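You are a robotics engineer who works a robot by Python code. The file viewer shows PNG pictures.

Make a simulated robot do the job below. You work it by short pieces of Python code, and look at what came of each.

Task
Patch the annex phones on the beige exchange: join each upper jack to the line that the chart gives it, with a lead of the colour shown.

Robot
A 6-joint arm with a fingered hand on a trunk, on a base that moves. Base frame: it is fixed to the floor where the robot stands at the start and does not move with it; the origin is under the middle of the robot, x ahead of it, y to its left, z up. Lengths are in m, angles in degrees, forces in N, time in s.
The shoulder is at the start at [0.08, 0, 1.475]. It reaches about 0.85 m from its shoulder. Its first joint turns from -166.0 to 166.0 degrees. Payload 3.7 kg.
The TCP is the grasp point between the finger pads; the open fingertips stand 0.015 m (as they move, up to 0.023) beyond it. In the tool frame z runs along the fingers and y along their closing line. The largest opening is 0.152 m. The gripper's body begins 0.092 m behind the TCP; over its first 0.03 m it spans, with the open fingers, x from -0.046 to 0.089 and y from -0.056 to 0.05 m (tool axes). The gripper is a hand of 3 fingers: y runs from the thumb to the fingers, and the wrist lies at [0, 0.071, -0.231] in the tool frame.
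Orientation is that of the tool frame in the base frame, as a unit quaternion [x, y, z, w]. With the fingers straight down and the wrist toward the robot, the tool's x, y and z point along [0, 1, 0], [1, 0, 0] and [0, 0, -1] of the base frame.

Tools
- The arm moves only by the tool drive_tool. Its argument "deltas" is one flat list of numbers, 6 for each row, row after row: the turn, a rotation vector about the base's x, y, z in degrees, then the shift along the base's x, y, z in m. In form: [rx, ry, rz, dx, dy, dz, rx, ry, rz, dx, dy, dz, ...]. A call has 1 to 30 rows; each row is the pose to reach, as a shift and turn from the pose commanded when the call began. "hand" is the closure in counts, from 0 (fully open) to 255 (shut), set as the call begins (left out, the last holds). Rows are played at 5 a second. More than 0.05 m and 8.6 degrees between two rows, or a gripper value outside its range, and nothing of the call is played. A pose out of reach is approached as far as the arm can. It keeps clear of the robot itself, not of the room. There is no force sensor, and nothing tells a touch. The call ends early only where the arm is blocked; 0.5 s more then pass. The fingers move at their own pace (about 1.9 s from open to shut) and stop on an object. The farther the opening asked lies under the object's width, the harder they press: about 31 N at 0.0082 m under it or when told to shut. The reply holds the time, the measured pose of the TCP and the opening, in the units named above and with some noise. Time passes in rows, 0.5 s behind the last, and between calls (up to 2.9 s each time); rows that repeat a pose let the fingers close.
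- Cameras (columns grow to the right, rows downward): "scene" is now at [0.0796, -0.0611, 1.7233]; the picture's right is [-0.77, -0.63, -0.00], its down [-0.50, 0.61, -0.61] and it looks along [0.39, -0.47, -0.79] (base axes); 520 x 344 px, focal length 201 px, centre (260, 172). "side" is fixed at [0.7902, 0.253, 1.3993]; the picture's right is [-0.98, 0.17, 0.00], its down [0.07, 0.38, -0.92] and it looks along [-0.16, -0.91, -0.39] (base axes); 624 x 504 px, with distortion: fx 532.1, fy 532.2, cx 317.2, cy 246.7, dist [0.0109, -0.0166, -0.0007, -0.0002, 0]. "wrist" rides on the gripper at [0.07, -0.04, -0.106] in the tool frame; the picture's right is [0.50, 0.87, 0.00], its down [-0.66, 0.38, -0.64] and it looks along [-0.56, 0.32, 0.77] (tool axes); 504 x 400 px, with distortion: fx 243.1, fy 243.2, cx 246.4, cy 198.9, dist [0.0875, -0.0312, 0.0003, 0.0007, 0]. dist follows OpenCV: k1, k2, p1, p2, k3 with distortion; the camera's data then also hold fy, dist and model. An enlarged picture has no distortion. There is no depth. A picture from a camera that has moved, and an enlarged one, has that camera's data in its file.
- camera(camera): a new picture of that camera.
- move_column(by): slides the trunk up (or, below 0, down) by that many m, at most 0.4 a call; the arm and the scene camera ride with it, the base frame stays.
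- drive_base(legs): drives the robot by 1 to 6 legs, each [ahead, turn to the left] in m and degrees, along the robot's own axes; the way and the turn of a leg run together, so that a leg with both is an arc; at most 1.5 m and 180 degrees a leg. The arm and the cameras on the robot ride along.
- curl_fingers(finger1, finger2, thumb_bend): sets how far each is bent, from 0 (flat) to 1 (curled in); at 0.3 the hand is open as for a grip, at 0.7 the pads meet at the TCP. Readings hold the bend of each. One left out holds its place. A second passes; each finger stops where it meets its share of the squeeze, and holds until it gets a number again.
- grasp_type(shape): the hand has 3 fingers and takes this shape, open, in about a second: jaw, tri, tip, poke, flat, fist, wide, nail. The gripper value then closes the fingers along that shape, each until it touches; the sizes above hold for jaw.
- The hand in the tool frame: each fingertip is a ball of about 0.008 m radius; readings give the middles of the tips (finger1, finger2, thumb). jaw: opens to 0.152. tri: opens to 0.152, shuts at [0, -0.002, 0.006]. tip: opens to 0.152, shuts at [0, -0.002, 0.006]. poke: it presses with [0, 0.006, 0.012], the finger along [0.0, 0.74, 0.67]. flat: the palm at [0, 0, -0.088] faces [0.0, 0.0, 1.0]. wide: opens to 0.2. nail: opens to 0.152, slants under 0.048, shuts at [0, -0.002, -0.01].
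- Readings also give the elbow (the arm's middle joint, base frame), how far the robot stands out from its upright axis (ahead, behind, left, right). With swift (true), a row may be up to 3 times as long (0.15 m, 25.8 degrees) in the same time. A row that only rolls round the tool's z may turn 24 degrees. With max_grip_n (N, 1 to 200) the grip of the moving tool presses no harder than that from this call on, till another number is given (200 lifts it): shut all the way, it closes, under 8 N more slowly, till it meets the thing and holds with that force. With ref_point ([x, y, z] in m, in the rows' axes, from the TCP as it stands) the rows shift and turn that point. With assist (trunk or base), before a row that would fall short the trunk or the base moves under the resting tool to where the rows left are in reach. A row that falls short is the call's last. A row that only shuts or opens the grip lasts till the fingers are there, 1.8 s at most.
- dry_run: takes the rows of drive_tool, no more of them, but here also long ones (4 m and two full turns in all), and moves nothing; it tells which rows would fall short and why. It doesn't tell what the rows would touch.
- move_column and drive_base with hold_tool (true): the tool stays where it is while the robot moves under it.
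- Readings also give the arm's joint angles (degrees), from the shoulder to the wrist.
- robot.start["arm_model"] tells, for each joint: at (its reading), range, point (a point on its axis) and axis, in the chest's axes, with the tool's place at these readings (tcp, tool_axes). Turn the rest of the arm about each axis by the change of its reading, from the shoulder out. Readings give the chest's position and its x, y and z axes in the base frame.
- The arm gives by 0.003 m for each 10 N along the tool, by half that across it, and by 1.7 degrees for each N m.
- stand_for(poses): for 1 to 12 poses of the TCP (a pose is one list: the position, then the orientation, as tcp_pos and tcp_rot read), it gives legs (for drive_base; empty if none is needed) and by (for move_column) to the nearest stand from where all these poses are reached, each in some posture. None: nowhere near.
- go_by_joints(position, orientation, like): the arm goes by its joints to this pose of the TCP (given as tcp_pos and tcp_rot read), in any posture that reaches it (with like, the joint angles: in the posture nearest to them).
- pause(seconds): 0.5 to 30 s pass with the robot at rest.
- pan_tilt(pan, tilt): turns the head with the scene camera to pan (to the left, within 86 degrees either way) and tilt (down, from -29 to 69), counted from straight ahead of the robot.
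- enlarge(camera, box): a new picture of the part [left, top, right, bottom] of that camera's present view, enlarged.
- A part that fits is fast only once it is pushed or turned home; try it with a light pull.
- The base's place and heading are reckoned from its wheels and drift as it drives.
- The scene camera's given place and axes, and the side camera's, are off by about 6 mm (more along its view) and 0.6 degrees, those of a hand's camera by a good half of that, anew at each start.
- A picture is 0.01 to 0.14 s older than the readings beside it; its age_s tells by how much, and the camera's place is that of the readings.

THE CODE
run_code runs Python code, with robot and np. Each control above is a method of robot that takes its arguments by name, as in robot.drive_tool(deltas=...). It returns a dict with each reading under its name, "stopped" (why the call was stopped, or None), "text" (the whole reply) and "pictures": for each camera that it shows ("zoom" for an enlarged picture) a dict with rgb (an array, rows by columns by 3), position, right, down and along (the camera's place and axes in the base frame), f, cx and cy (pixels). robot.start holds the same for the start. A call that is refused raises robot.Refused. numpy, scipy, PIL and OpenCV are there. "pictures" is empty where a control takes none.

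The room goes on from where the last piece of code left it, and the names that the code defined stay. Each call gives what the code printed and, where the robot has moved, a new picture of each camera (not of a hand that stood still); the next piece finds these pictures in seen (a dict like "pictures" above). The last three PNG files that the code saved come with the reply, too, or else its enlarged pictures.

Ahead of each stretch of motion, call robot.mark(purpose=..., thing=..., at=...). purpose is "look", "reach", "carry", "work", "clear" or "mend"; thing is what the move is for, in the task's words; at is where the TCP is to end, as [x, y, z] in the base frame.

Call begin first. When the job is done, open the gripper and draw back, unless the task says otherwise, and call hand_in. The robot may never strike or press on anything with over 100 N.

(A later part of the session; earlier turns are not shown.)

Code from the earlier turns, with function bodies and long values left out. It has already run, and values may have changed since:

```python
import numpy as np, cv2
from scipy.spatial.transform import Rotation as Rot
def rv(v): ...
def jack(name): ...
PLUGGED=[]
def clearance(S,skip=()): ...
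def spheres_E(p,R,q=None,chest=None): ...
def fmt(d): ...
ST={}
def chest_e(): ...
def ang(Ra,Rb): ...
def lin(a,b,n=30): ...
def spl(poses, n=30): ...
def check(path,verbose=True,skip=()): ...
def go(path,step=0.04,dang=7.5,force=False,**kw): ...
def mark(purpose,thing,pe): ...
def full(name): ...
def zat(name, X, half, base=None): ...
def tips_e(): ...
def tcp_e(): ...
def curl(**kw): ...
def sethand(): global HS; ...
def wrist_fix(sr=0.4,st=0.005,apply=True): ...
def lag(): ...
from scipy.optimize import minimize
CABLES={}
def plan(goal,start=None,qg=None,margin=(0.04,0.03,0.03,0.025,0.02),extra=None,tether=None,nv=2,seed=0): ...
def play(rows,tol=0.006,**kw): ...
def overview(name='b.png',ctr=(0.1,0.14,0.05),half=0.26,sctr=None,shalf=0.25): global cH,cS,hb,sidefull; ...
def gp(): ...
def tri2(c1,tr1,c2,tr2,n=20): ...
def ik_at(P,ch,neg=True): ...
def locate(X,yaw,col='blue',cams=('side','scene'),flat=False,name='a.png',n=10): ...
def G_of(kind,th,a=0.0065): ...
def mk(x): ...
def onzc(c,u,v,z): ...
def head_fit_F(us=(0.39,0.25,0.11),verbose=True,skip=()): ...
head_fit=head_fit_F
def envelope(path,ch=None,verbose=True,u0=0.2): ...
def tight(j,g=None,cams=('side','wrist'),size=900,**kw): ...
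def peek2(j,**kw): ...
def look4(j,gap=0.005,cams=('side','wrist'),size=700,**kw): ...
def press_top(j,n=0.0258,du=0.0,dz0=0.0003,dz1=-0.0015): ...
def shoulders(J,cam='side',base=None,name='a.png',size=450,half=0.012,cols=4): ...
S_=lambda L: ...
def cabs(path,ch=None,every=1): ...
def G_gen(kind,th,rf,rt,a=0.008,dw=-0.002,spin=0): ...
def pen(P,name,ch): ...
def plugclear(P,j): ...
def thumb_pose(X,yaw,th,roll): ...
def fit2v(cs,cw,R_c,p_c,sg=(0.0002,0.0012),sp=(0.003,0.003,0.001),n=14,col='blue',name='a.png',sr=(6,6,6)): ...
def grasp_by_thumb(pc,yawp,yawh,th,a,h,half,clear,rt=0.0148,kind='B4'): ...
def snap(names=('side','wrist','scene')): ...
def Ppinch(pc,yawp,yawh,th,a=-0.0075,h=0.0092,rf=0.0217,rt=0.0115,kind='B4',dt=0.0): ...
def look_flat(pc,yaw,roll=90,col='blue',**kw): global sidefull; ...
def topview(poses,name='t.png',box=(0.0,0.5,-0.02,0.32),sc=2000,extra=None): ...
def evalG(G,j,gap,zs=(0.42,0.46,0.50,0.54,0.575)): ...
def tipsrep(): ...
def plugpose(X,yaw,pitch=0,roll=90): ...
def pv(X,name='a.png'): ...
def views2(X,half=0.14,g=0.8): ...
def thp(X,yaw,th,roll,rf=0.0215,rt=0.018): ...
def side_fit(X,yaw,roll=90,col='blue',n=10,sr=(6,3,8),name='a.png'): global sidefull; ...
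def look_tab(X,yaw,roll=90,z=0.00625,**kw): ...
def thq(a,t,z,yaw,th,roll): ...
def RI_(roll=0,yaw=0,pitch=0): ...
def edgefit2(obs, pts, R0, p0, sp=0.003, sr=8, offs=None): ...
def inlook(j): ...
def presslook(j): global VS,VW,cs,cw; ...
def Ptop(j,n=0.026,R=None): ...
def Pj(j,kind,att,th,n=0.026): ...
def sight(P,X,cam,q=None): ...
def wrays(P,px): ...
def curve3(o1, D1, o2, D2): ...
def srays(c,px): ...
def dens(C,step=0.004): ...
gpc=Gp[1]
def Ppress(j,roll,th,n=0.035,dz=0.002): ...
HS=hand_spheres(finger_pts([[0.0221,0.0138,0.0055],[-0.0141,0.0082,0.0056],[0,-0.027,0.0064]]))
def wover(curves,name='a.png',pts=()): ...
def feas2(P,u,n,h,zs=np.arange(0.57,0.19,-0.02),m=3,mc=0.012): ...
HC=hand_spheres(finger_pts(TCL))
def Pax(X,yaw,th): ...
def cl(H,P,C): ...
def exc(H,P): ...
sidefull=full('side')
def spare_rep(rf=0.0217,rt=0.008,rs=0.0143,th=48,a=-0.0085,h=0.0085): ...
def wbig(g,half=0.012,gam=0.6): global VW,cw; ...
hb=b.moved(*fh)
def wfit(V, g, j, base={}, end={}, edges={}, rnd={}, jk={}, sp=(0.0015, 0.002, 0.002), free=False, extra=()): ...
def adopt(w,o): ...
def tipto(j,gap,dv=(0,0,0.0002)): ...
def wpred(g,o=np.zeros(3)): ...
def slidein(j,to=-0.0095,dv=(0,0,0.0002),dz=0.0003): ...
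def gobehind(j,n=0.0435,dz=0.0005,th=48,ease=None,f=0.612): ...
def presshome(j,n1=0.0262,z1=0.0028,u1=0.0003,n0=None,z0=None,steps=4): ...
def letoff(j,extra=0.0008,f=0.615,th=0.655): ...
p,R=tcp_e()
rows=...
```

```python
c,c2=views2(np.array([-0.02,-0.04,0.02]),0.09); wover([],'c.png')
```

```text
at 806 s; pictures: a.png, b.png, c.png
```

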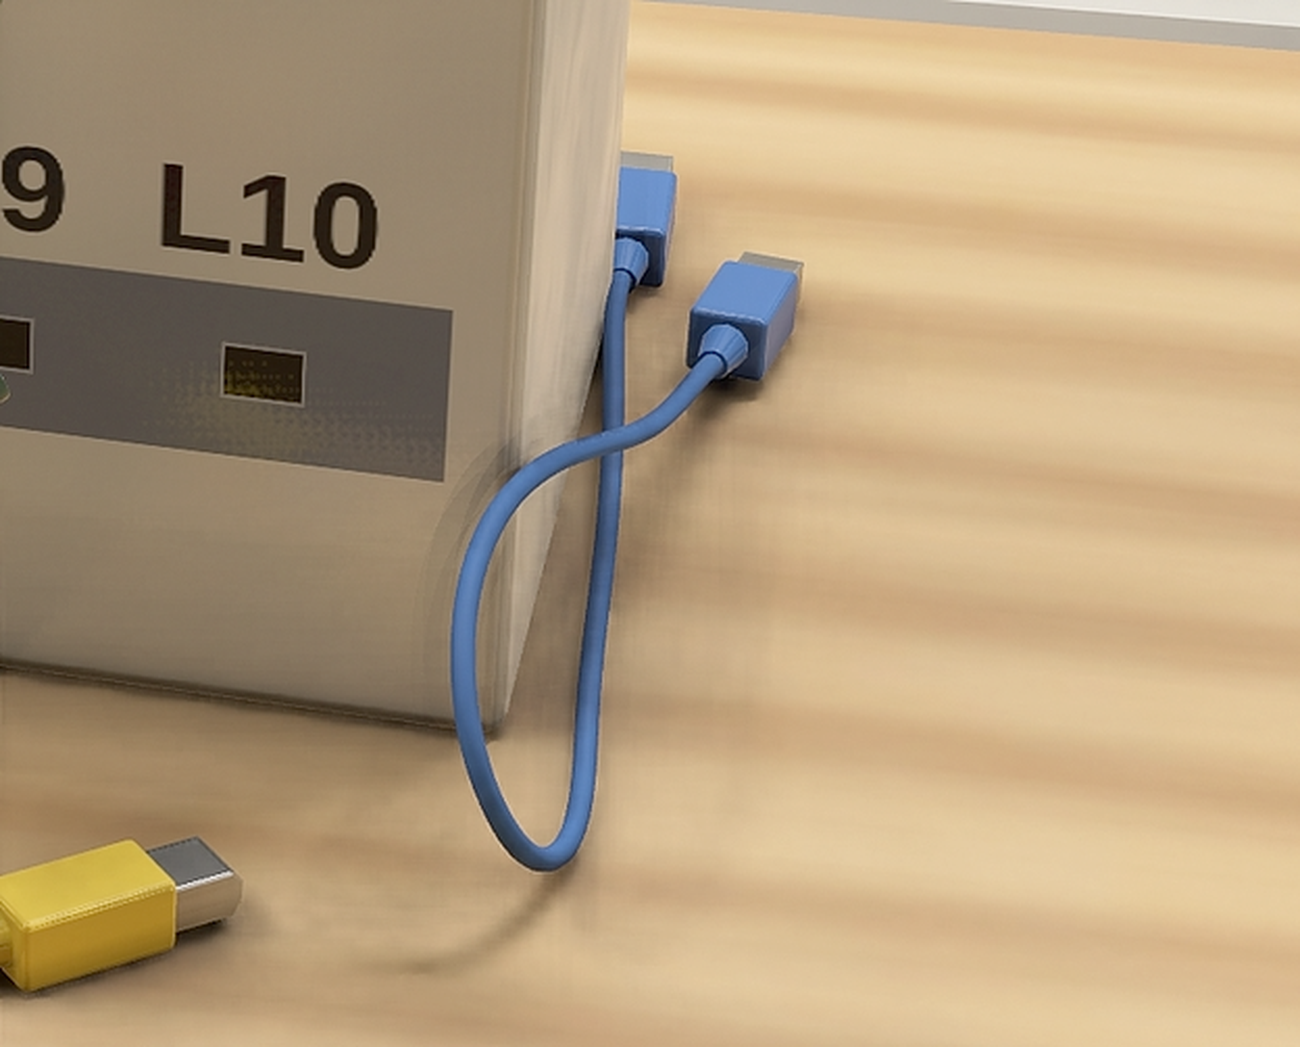

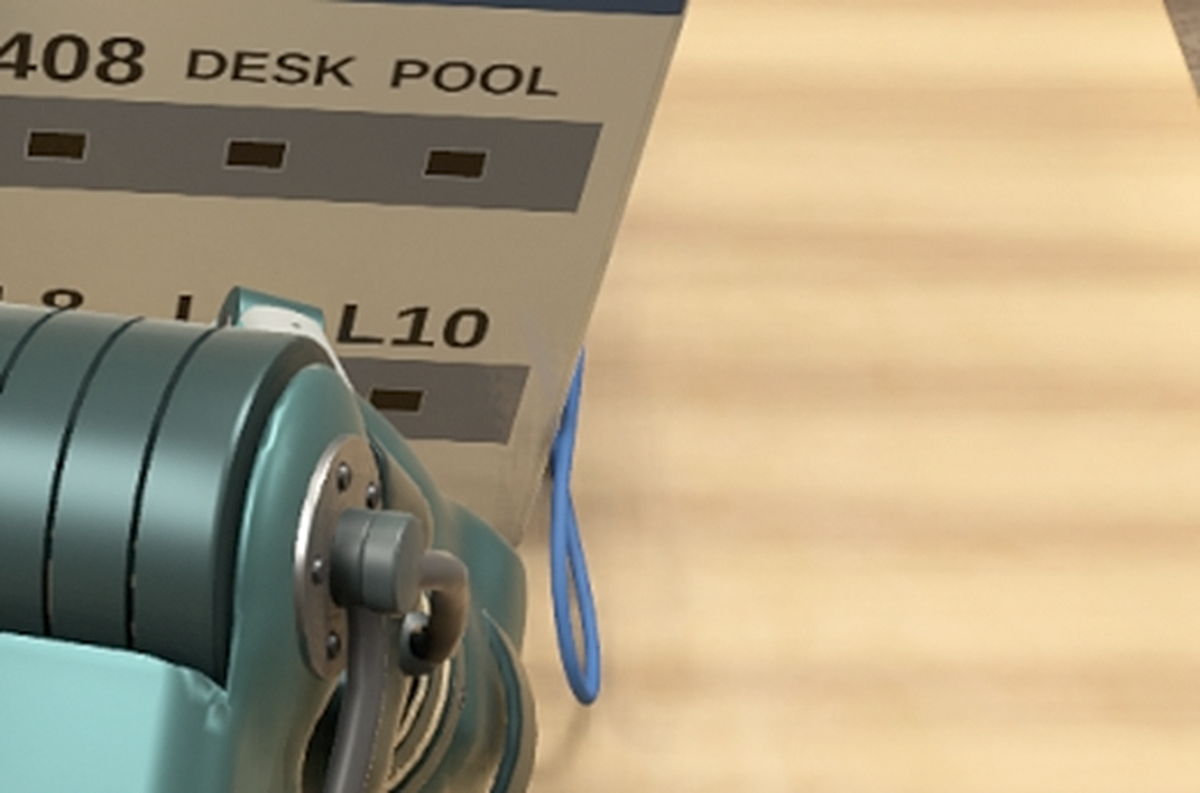

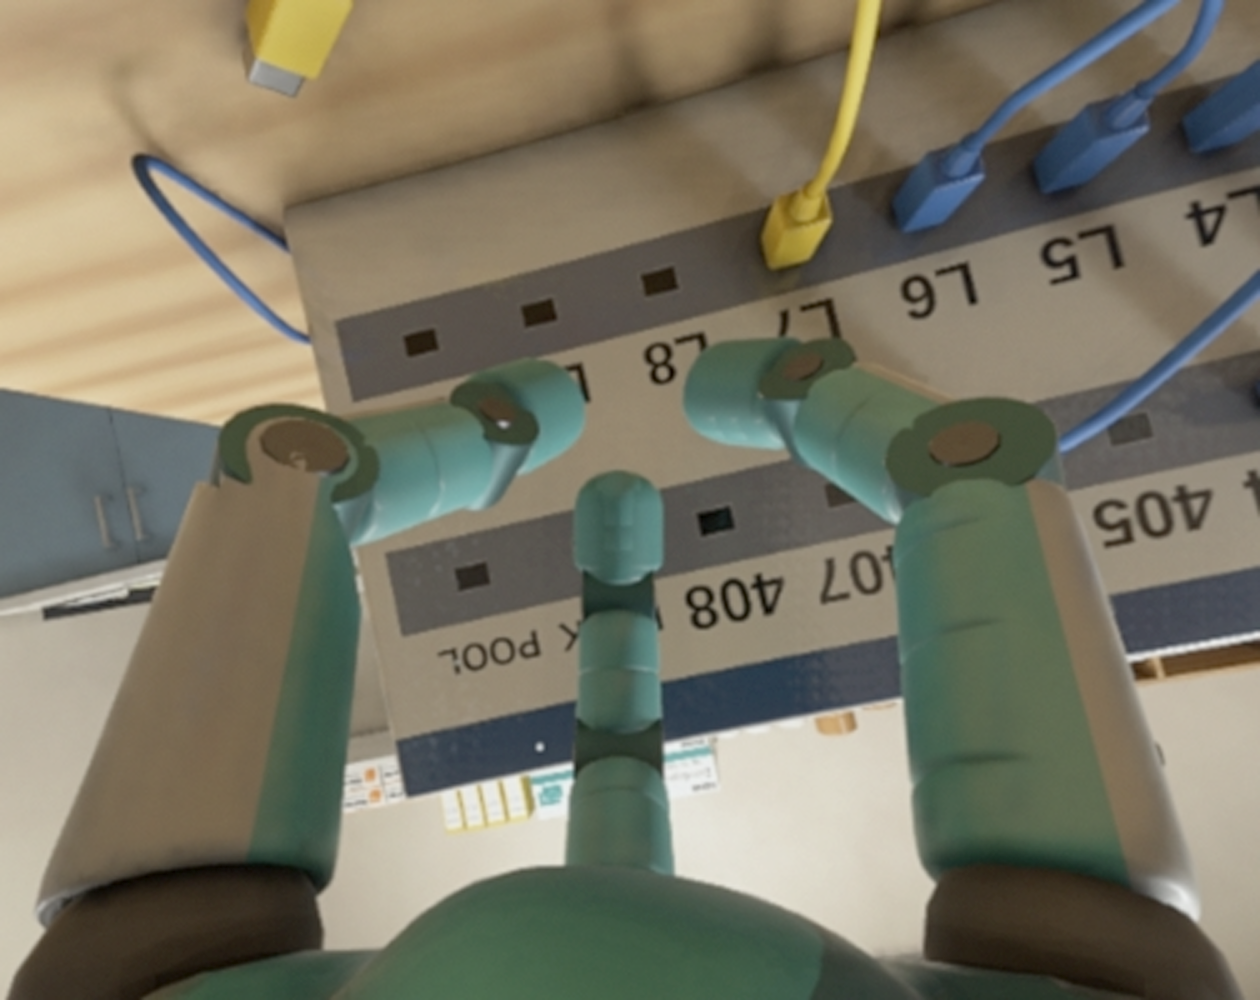

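```python
s1=c.rgb.shape[1]/1300
ps=np.array([(530,478),(490,540),(466,630),(470,730),(500,820),(545,858),(578,820),(592,720),(602,600)])*s1
pw=np.array([(308,340),(270,320),(210,262),(160,205),(140,165),(165,168),(215,203),(288,247)])/2.5-0.5
a_=srays(c,ps); b_=wrays(tcp_e(),pw); Gc=curve3(*a_,*b_); print((Gc*1e3).round().astype(int).tolist())
c2m=c2.moved(hb.R,hb.t); s2=c2.rgb.shape[1]/1200
t1=np.array([(600,440),(530,478),(490,540),(466,630),(470,730),(500,820),(545,858),(578,820),(592,720),(602,600),(610,480)])*s1
t2=np.array([(580,370),(563,440),(557,520),(559,590),(568,650),(582,695),(594,690),(592,620),(580,550),(568,495),(556,450)])*s2
Gc2=tri2(c,t1,c2m,t2,n=14); print((Gc2*1e3).round().astype(int).tolist())
Y2=locate(np.array([0.038,0.085,0.006]),-155,col='yellow',flat=True,cams=('side',),name='a.png')
```

```text
[[-3, -1, 49, 0], [1, 24, 51, 0], [6, 3, 21, 0], [1, 30, 19, 0], [-7, 55, 19, 0], [-13, 47, 8, 0], [-18, 39, 11, 0], [-15, -9, 0, 0], [-16, 6, 32, 0]]
gap mm [ 1  0  0  0  0  0  0  0  0  0  0  2  9 15]
[[-11, -29, 42], [-4, -7, 48], [0, 15, 49], [2, 32, 46], [1, 45, 42], [-1, 53, 34], [-4, 51, 21], [-11, 49, 10], [-17, 32, 6], [-16, 3, 0], [-14, -13, 3], [-13, -31, 6], [-14, -21, 26], [-15, -10, 45]]
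Traceback (most recent call last):
  File "code551", line 9, in <module>
    Y2=locate(np.array([0.038,0.085,0.006]),-155,col='yellow',flat=True,cams=('side',),name='a.png')
  File "code254", line 10, in locate
    o=fit3(cs,Rz(rng.normal()*5*(k>0))@R0,p0+np.r_[rng.normal(size=2)*0.002*(k>0),0],sg,col,(0.01,0.0006,0.01) if flat else (0.01,0.01,0.0006),(3,15,3) if flat else (3,3,15),searches=(0.005,0.003,0.0015,0.001,0.0008))
  File "code228", line 12, in fit3
    sol=least_squares(res,x,loss=loss,x_scale=np.minimum(pri,np.r_[[0.02]*3,[0.001]*(m-3)])); x=sol.x
  File "code228", line 8, in res
    R,p=pose(x); return np.r_[np.concatenate([((mv(k,x).proj(q@R.T+p)-uv)*nn).sum(1)/np.maximum(0.5,pp*0.00012)/wt for k,(q,N,uv,nn,pp,wt) in Ed]),x/pri]
                              ~~~~~~~~~~~~~~^^^^^^^^^^^^^^^^^^^^^^^^^^^^^^^^^^^^^^^^^^^^^^^^^^^^^^^^^^^^^^^^^^^^^^^^^^^^^^^^^^^^^^^^^^^^^^^^^^^^^^
ValueError: need at least one array to concatenate
at 806 s; pictures: 3649_zoom.png
```

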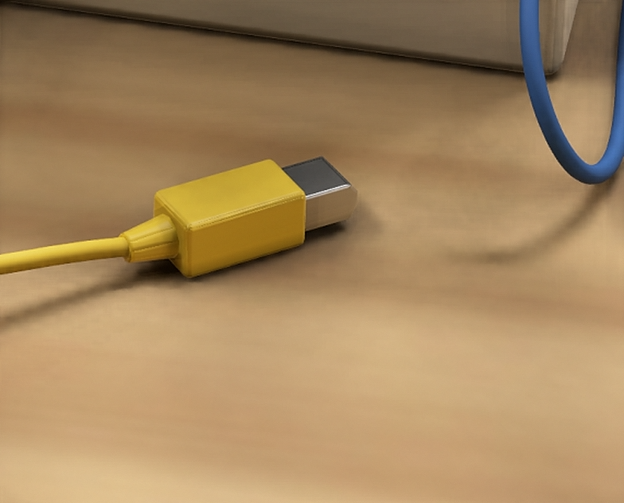

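```python
cz=zat('side',np.array([0.038,0.085,0.006]),0.03,sidefull); X=onzc(cz,232,212,0.007); print(X)
Y2=locate(X,-150,col='yellow',flat=True,cams=('side',),name='a.png')
Gd=dens(np.array([(-11,-29,42),(-4,-7,48),(0,15,49),(2,32,46),(1,45,41),(-2,54,31),(-6,56,19),(-12,50,9),(-16,32,4),(-16,3,2),(-14,-25,2)])*1e-3,0.003)
sethand(); HO=HS.copy(); Y2p=np.array([Y2[1]+Y2[0][:,0]*s+[0,0,0.004] for s in np.linspace(-0.014,0.026,8)])
def thread(Cd,yaw,th,x0,sel,obst=None):
    def cost(x):
        P=Pax(x,yaw,th); L=(Cd[sel]-P[0])@P[1]; k=np.argmin(np.hypot(L[:,0],L[:,1]+0.005))
        o=min(cl(HO,(P[0]-P[1][:,2]*s,P[1]),Cd) for s in (0,0.008,0.016,0.024,0.035)); e=exc(HO,P)
        return -min(o,0.008)*1e3+((L[k,2]+0.010)/0.006)**2+(np.hypot(L[k,0],L[k,1]+0.004)/0.003)**2+(max(0,0.008-e[0])/0.002)**2+(max(0,0.005-e[1])/0.002)**2-min(cl(HC,P,Cd),0.003)*1e3+(0 if obst is None else (max(0,0.011-cl(HO,P,obst))/0.002)**2)
    r=minimize(cost,x0,method='Nelder-Mead',options=dict(xatol=2e-4,fatol=0.02,initial_simplex=np.array(x0)+np.r_[np.zeros((1,3)),np.eye(3)*0.006]))
    P=Pax(r.x,yaw,th); print(yaw,th,r.x.round(3),round(r.fun,1),'open',round(1e3*min(cl(HO,(P[0]-P[1][:,2]*s,P[1]),Cd) for s in (0,0.008,0.016,0.024,0.035))),'shut',round(1e3*cl(HC,P,Cd)),(np.array(exc(HO,P))*1e3).round(),None if obst is None else round(1e3*cl(HO,P,obst)),ik_at(P,chest_e()).round()); return P
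for yaw in (-75,-60,-50):
    for th in (42,48): thread(Gd,yaw,th,[0.01,0.034,0.03],slice(0,len(Gd)//2+3),Y2p)
```

```text
[0.0552 0.0775 0.007 ]
score 73.2 med 0.55 [0.0551 0.0809 0.0075] yaw -139.3 tilt [89.9 -0.1  0.1] off [[-0.0, -0.0, -0.3]]
-75 42 [0.01  0.03  0.037] -5.7 open 4 shut 3 [ 8. 21.] 14 [ 24.  28.  65. -20. -59. -78.]
-75 48 [0.01  0.027 0.038] -6.5 open 4 shut 3 [ 8. 21.] 13 [ 25.  25.  66. -17. -53. -77.]
-60 42 [0.011 0.029 0.034] -8.9 open 6 shut 6 [ 8. 18.] 12 [  28.   31.   58.   -7.  -51. -100.]
-60 48 [0.011 0.025 0.037] -9.2 open 6 shut 6 [ 8. 20.] 12 [  30.   29.   58.   -1.  -46. -102.]
-50 42 [0.011 0.036 0.033] -9.2 open 6 shut 6 [16. 17.] 12 [  31.   33.   54.    3.  -49. -116.]
-50 48 [0.012 0.027 0.037] -9.9 open 7 shut 6 [10. 20.] 15 [  33.   34.   50.   12.  -44. -120.]
at 806 s; pictures: a.png
```

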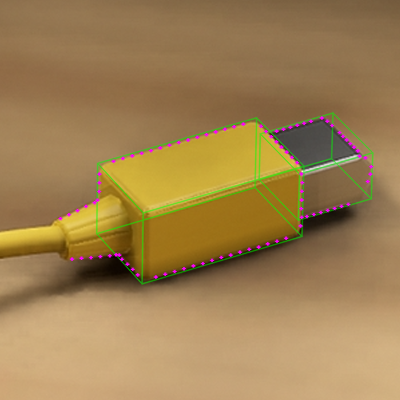

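```python
CABLES['Y']=dens([(0.179,0.035,0.0625),(0.172,0.1,0.05),(0.155,0.18,0.015),(0.165,0.235,0.01),(0.19,0.215,0.03),(0.16,0.165,0.045),(0.11,0.125,0.025),(0.072,0.095,0.009),(0.04,0.067,0.009)],0.008)
PG=thread(Gd,-56,44,[0.011,0.032,0.034],slice(0,len(Gd)//2+3),Y2p); PG0=(PG[0]-PG[1][:,2]*0.04,PG[1])
path=plan(PG0,margin=(0.03,0.02,0.03,0.025,0.02))+lin(PG0,PG,12); ok,_=check(path); print(cabs(path,every=3), round(1e3*min(cl(HS,P,Gd) for P in path)))
ST['what']='blue lead for 405-L8'
Pe=Pax((-0.15,0.27,0.030),-58,44); print(ik_at(Pe,chest_e()).round())
if ok:
    mark('reach','blue lead for 405-L8 (its bend, to draw it to the front)',PG[0]); go(path[:-12]); go(path[-12:],step=0.02); lag(); wover([Gd])
```

```text
-56 44 [0.011 0.027 0.036] -9.4 open 7 shut 6 [ 8. 19.] 14 [  30.   32.   56.   -1.  -48. -107.]
plan len 0.14 clear(table,exch,chart,plugs,cables) [ 48.  31. 387.  80.  51.] mid [ 59.  34. 413.  81.  53.] tcp lo [-0.01  0.05  0.07] hi [0.11 0.09 0.13]
ok qmin [  12.   15.   56.  -20.  -96. -111.] qmax [ 33.  32. 105.   2. -48. -54.] end [  30.   32.   56.   -1.  -48. -107.] jump 1.2 {'table': 19, 'exch': 8, 'chart': 389, 'plugs': 80}
{'D': 93, 'F': 100, 'B': 162, 'E': 110, 'F2': 168, 'C': 168, 'Y': 27} 6
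[  68.   19.   76.   24.  -63. -148.]
ok qmin [  12.   15.   68.  -20.  -96. -111.] qmax [ 33.  28. 105.   2. -57. -54.] end [  33.   28.   68.    2.  -57. -111.] jump 0.8 {'table': 48, 'exch': 31, 'chart': 389, 'plugs': 80}
ok qmin [  30.   28.   56.   -1.  -57. -110.] qmax [  33.   31.   68.    2.  -49. -107.] end [  30.   31.   56.   -1.  -49. -107.] jump 1.3 {'table': 19, 'exch': 8, 'chart': 466, 'plugs': 140}
lag mm [-0.8  0.7  0.5] rot [ 0.1  0.2 -0.1] tips [[0.0217, 0.0133, 0.0056], [-0.0142, 0.0077, 0.0067], [0.0001, -0.0184, 0.0064]]
at 809 s; pictures: scene, wrist, side, a.png
```

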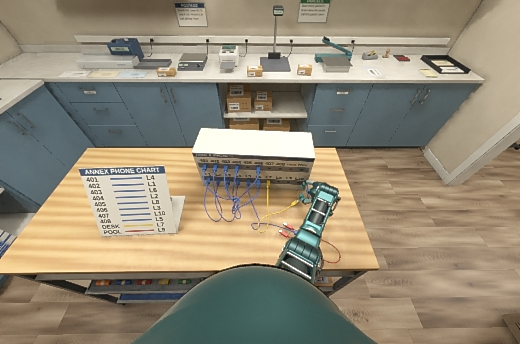

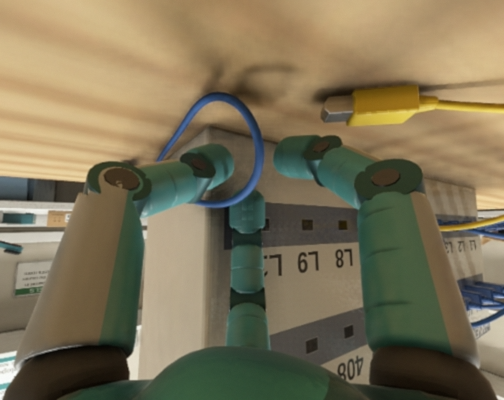

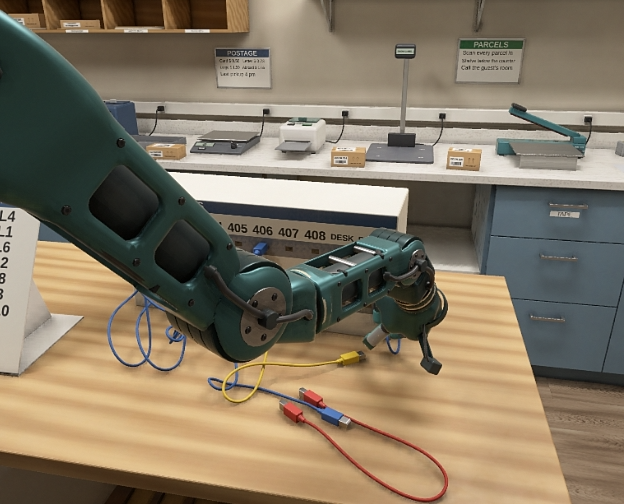

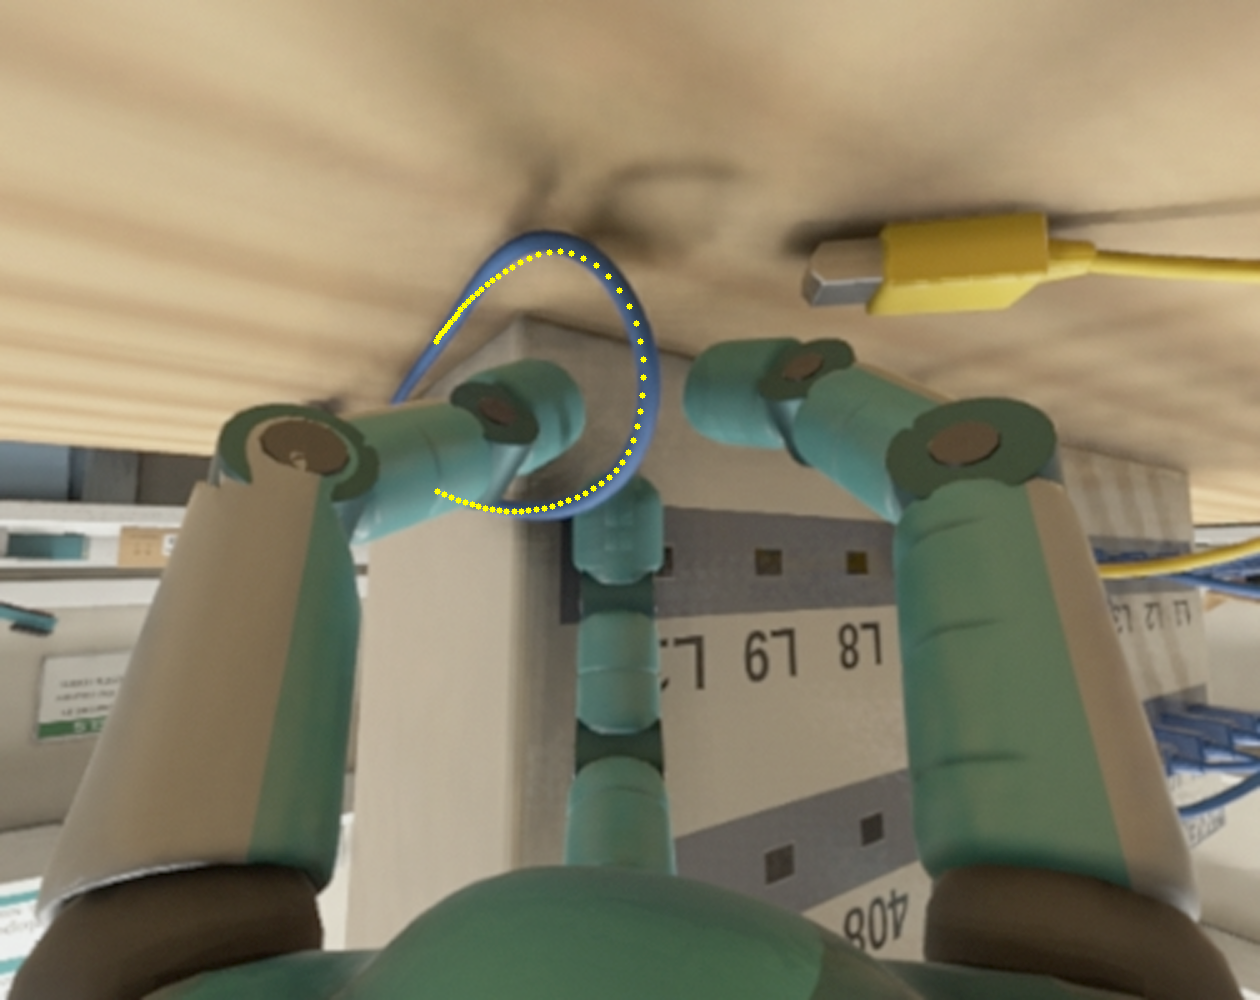

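```python
curl(finger1=0.70,finger2=0.685,thumb_bend=0.69); tipsrep(); sethand()
Pe=Pax((-0.15,0.28,0.032),-58,44)
path=spl([Pax((-0.002,0.07,0.038),-56,44),Pax((-0.022,0.14,0.04),-56,44),Pax((-0.085,0.215,0.04),-57,44),Pe])
mark('carry','blue lead for 405-L8 (draw it to the front)',Pe[0]); go(path,step=0.025); lag()
b,fh=head_fit(); c,c2=views2(np.array([-0.06,0.12,0.01]),0.16)
```

```text
[0.7, 0.68, 0.69] [[7.8, 3.6, 6.1], [-10.7, 5.8, 6.2], [0.2, -10.3, 5.7]] apart 15.8
ok qmin [  30.   14.   57.   -0.  -65. -149.] qmax [  69.   31.   86.   24.  -49. -107.] end [  69.   18.   78.   24.  -65. -149.] jump 0.9 {'table': 21, 'exch': 12, 'chart': 467, 'plugs': 146}
lag mm [-0.4  0.2  2. ] rot [-0.2  0.2  0.1] tips [[0.0078, 0.0036, 0.0061], [-0.0107, 0.0058, 0.0062], [0.0002, -0.0103, 0.0057]]
face: n 80 inl 80 med 0.22 rot [-0.07 -0.09  0.15] shift mm [-1.25  5.84  1.68]
at 813 s; pictures: scene, wrist, side, a.png, b.png
```

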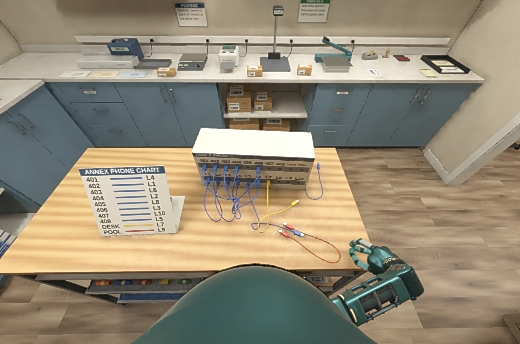

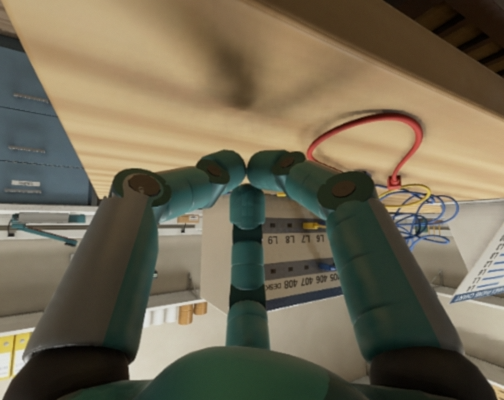

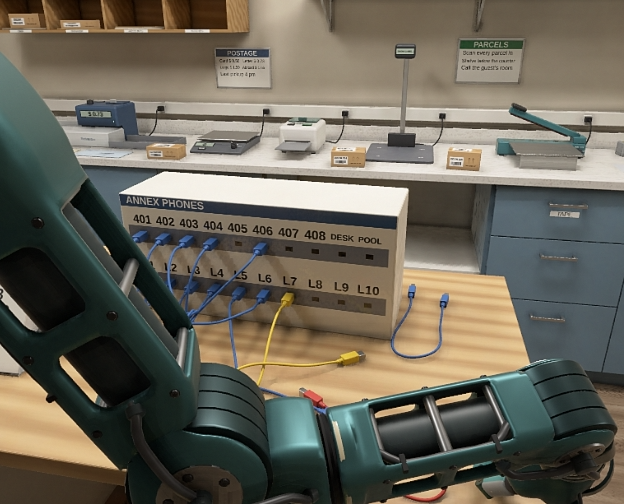

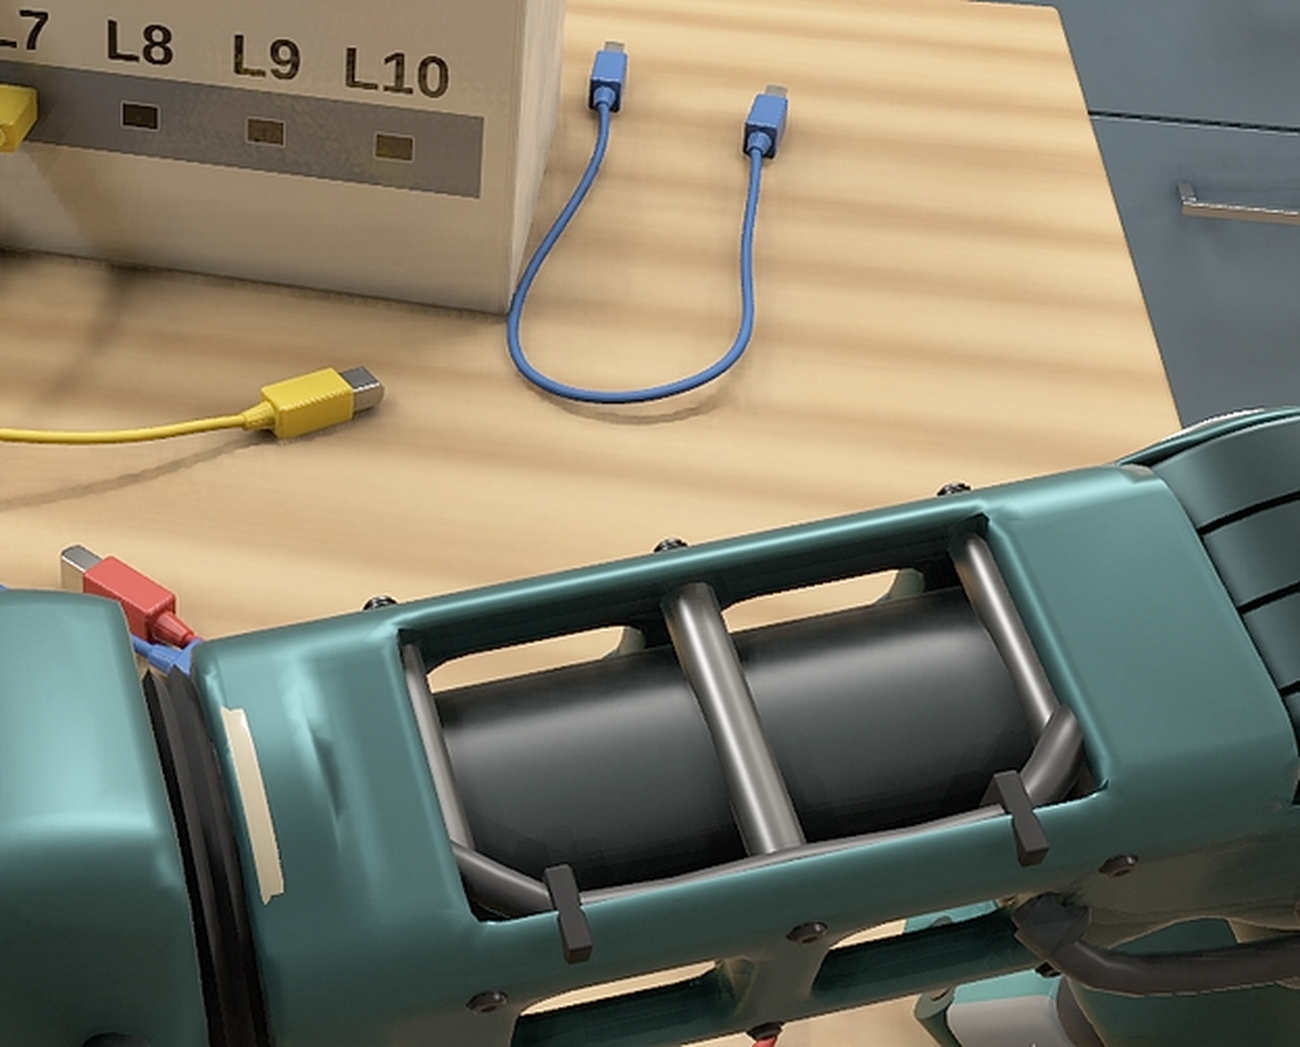

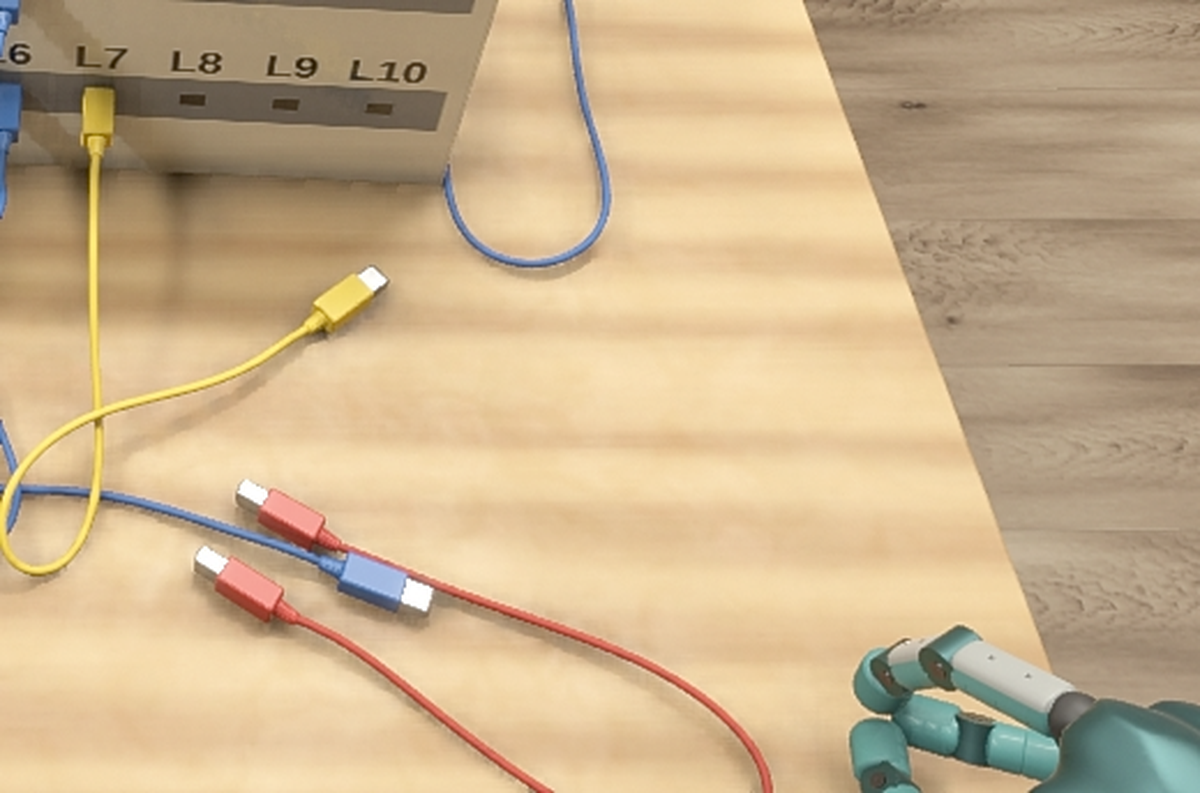

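```python
hb=b.moved(*fh); sidefull=full('side')
c,c2=views2(np.array([-0.045,-0.06,0.01]),0.10); c2m=c2.moved(*fh)
```

```text
at 813 s; pictures: a.png, b.png
```

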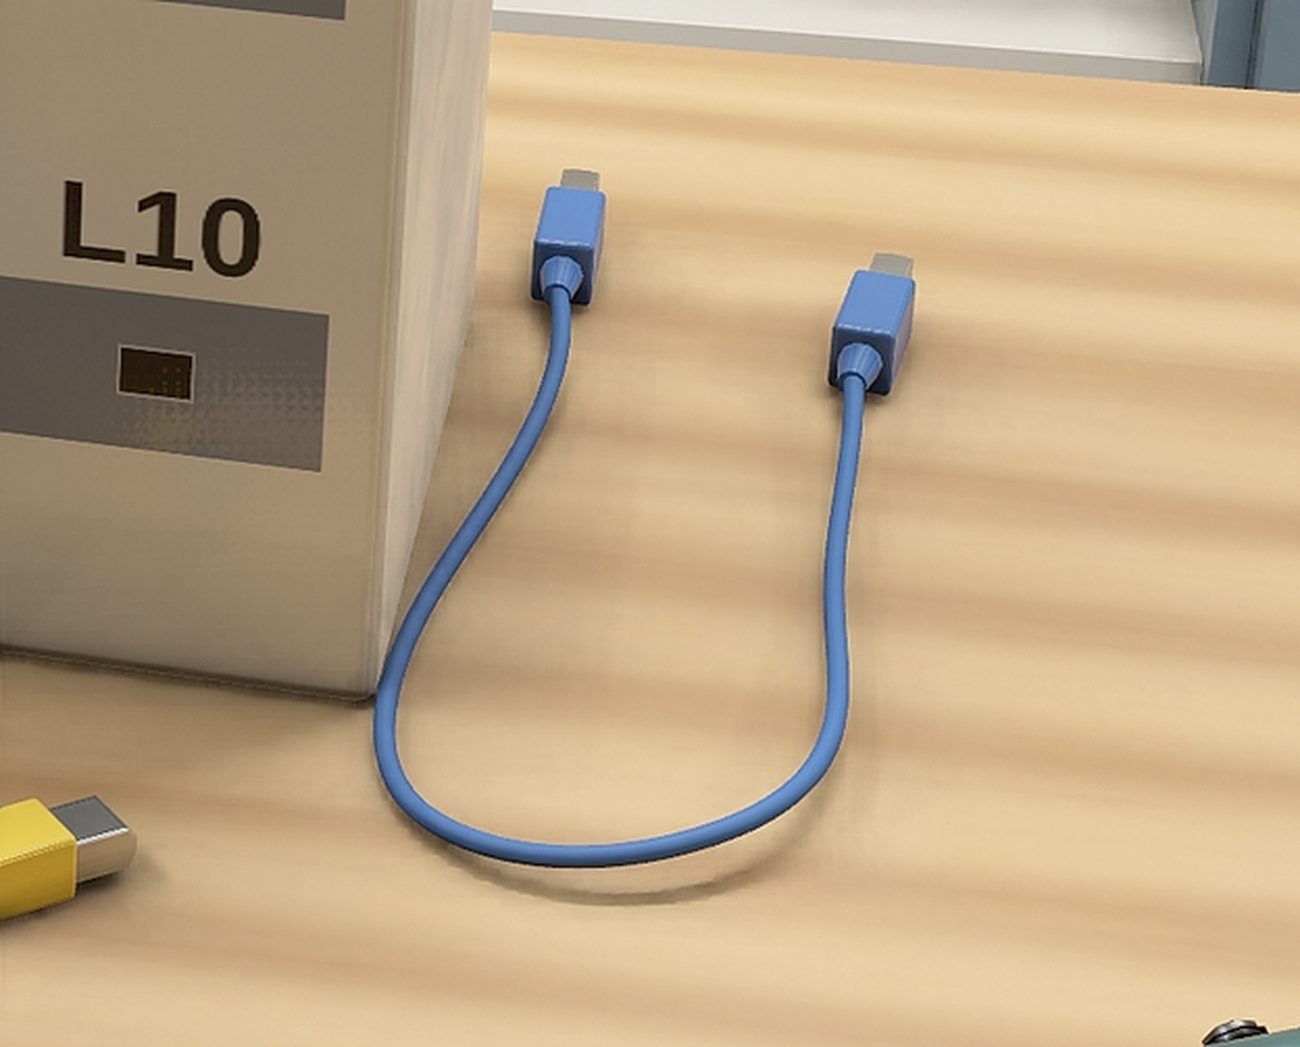

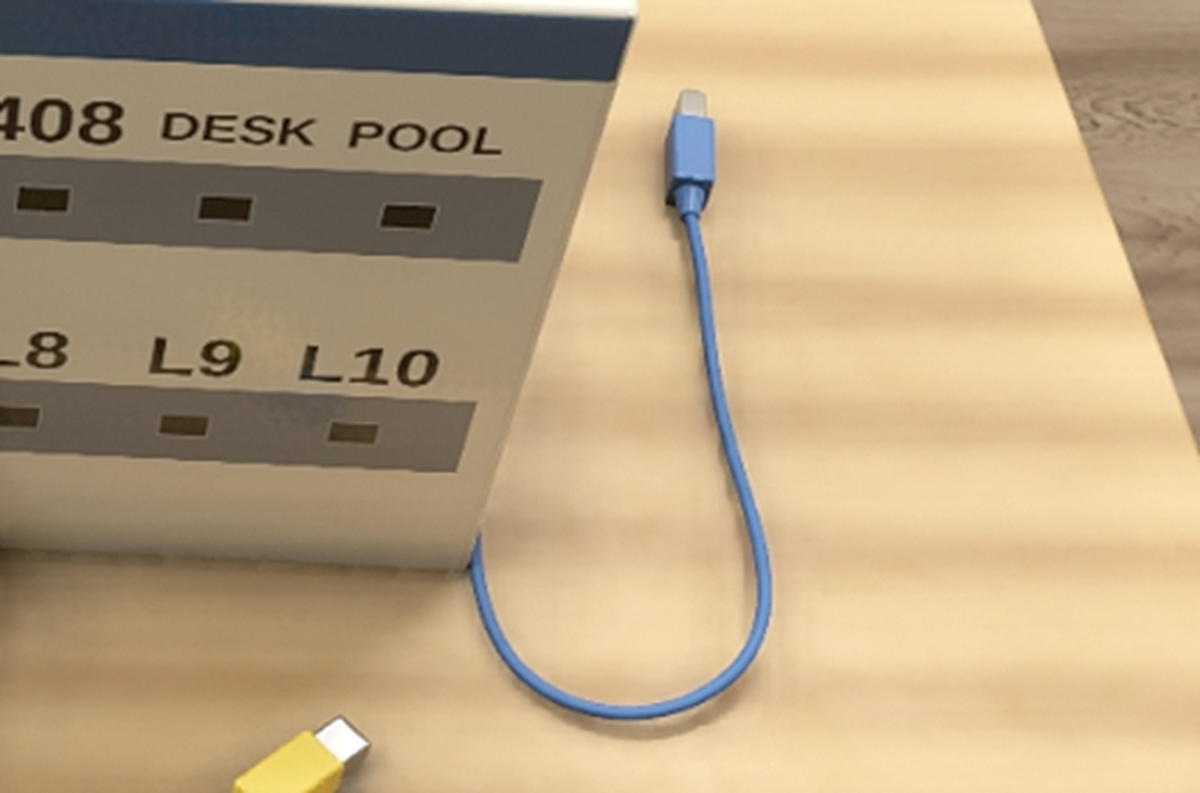

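```python
s1=c.rgb.shape[1]/1300; s2=c2.rgb.shape[1]/1200
t1=np.array([(383,720),(400,795),(470,843),(570,857),(680,843),(780,803),(830,740),(836,600),(852,400)])*s1
t2=np.array([(477,560),(493,630),(545,690),(630,713),(700,697),(752,650),(765,590),(730,440),(692,220)])*s2
Gc=tri2(c,t1,c2m,t2,n=14); print((Gc*1e3).round().astype(int).tolist()); Gd=dens(Gc,0.004)
Rd=np.array([onzc(c2m.moved(*fh),0,0,0)])
def Ptip(X,yaw,th): 
    P=Pax(X,yaw,th); return (np.array(X,float)-P[1]@gpc,P[1])
W=[((-0.045,0.02,0.0095),-75,28),((-0.058,0.10,0.0095),-70,28),((-0.112,0.19,0.0095),-64,28),((-0.168,0.285,0.0095),-60,28)]
for X,y,t in W:
    P=Ptip(X,y,t); q=ik_at(P,chest_e()); print(None if q is None else q.round(),fmt(clearance(spheres_E(*P,q,chest_e()))),(((np.array(ST['r']['fingertips'])@P[1].T+P[0])[:,2])*1e3).round(1))
```

```text
gap mm [0 1 0 0 0 0 1 0 0 0 0 0 0 0]
[[-3, 7, 1], [-8, 25, -1], [-19, 39, 0], [-31, 45, 2], [-43, 47, 5], [-55, 45, 7], [-66, 37, 8], [-76, 26, 8], [-82, 5, 7], [-83, -21, 6], [-81, -53, 2], [-78, -82, 0], [-76, -106, 2], [-80, -131, 4]]
None {'table': 2, 'exch': 27, 'chart': 547, 'plugs': 180} [ 9.7 17.6  9.8]
[ 32.  29.  62. -20. -63. -96.] {'table': 2, 'exch': 81, 'chart': 471, 'plugs': 214} [ 9.7 17.6  9.8]
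[  46.   21.   75.   -8.  -63. -119.] {'table': 2, 'exch': 186, 'chart': 500, 'plugs': 292} [ 9.7 17.6  9.8]
[  62.   19.   79.    4.  -64. -141.] {'table': 2, 'exch': 296, 'chart': 532, 'plugs': 388} [ 9.7 17.6  9.8]
at 813 s; pictures: none, as the robot has not moved
```

```python
for th in (32,36,40):
    for y in (-75,-65):
        P=Ptip((-0.045,0.02,0.0095),y,th); q=ik_at(P,chest_e()); print(th,y,None if q is None else q.round(),fmt(clearance(spheres_E(*P,q,chest_e()))))
print([ (round(1e3*s[2]-1e3*s[3]),i) for i,s in enumerate(spheres_E(*Ptip((-0.045,0.02,0.0095),-70,36),None,chest_e())) if s[2]-s[3]<0.02])
```

```text
32 -75 [ 27.  46.  27. -28. -49. -75.] {'table': 2, 'exch': 28, 'chart': 469, 'plugs': 181}
32 -65 [ 29.  49.  21. -23. -41. -88.] {'table': 2, 'exch': 25, 'chart': 483, 'plugs': 190}
36 -75 [ 28.  42.  35. -24. -48. -77.] {'table': 2, 'exch': 30, 'chart': 469, 'plugs': 182}
36 -65 [ 30.  45.  29. -17. -41. -91.] {'table': 2, 'exch': 28, 'chart': 483, 'plugs': 191}
40 -75 [ 29.  39.  40. -21. -46. -78.] {'table': 2, 'exch': 32, 'chart': 470, 'plugs': 183}
40 -65 [ 32.  42.  33. -12. -39. -94.] {'table': 2, 'exch': 29, 'chart': 485, 'plugs': 193}
[(14, 7), (8, 8), (10, 9), (5, 10), (2, 11), (12, 25), (14, 35), (8, 36), (9, 37), (5, 38), (2, 39)]
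at 813 s; pictures: none, as the robot has not moved
```

```python
PU=Ptip((-0.047,0.026,0.022),-75,35)
mark('mend','blue lead for 405-L8 (its bend, to draw it to the front)',Ptip((-0.047,0.026,0.0095),-75,35)[0])
path=spl([Ptip((-0.09,0.15,0.05),-66,39),Ptip((-0.052,0.05,0.04),-73,36),PU]); go(path); lag()
f=wrist_fix(sr=0.3,st=0.004); print((tips_e()*1e3).round(1))
X=tips_e().mean(0); pv(X,'a.png'); wover([Gd],'b.png')
```

```text
ok qmin [  28.   17.   43.  -23.  -65. -148.] qmax [ 69.  40.  84.  24. -54. -80.] end [ 28.  40.  43. -23. -54. -80.] jump 2.2 {'table': 14, 'exch': 33, 'chart': 468, 'plugs': 184}
lag mm [0.6 0.9 1.3] rot [-0.   0.  -0.1] tips [[0.0078, 0.0036, 0.0061], [-0.0107, 0.0058, 0.0062], [0.0002, -0.0103, 0.0057]]
face: n 11 inl 11 med 0.17 rot [-0.58  0.07 -0.1 ] shift mm [-0.4   1.24  0.55]
[[-41.1  28.5  23.9]
 [-44.6  13.1  33.8]
 [-56.5  24.9  24. ]]
at 815 s; pictures: scene, wrist, side, a.png, b.png
```

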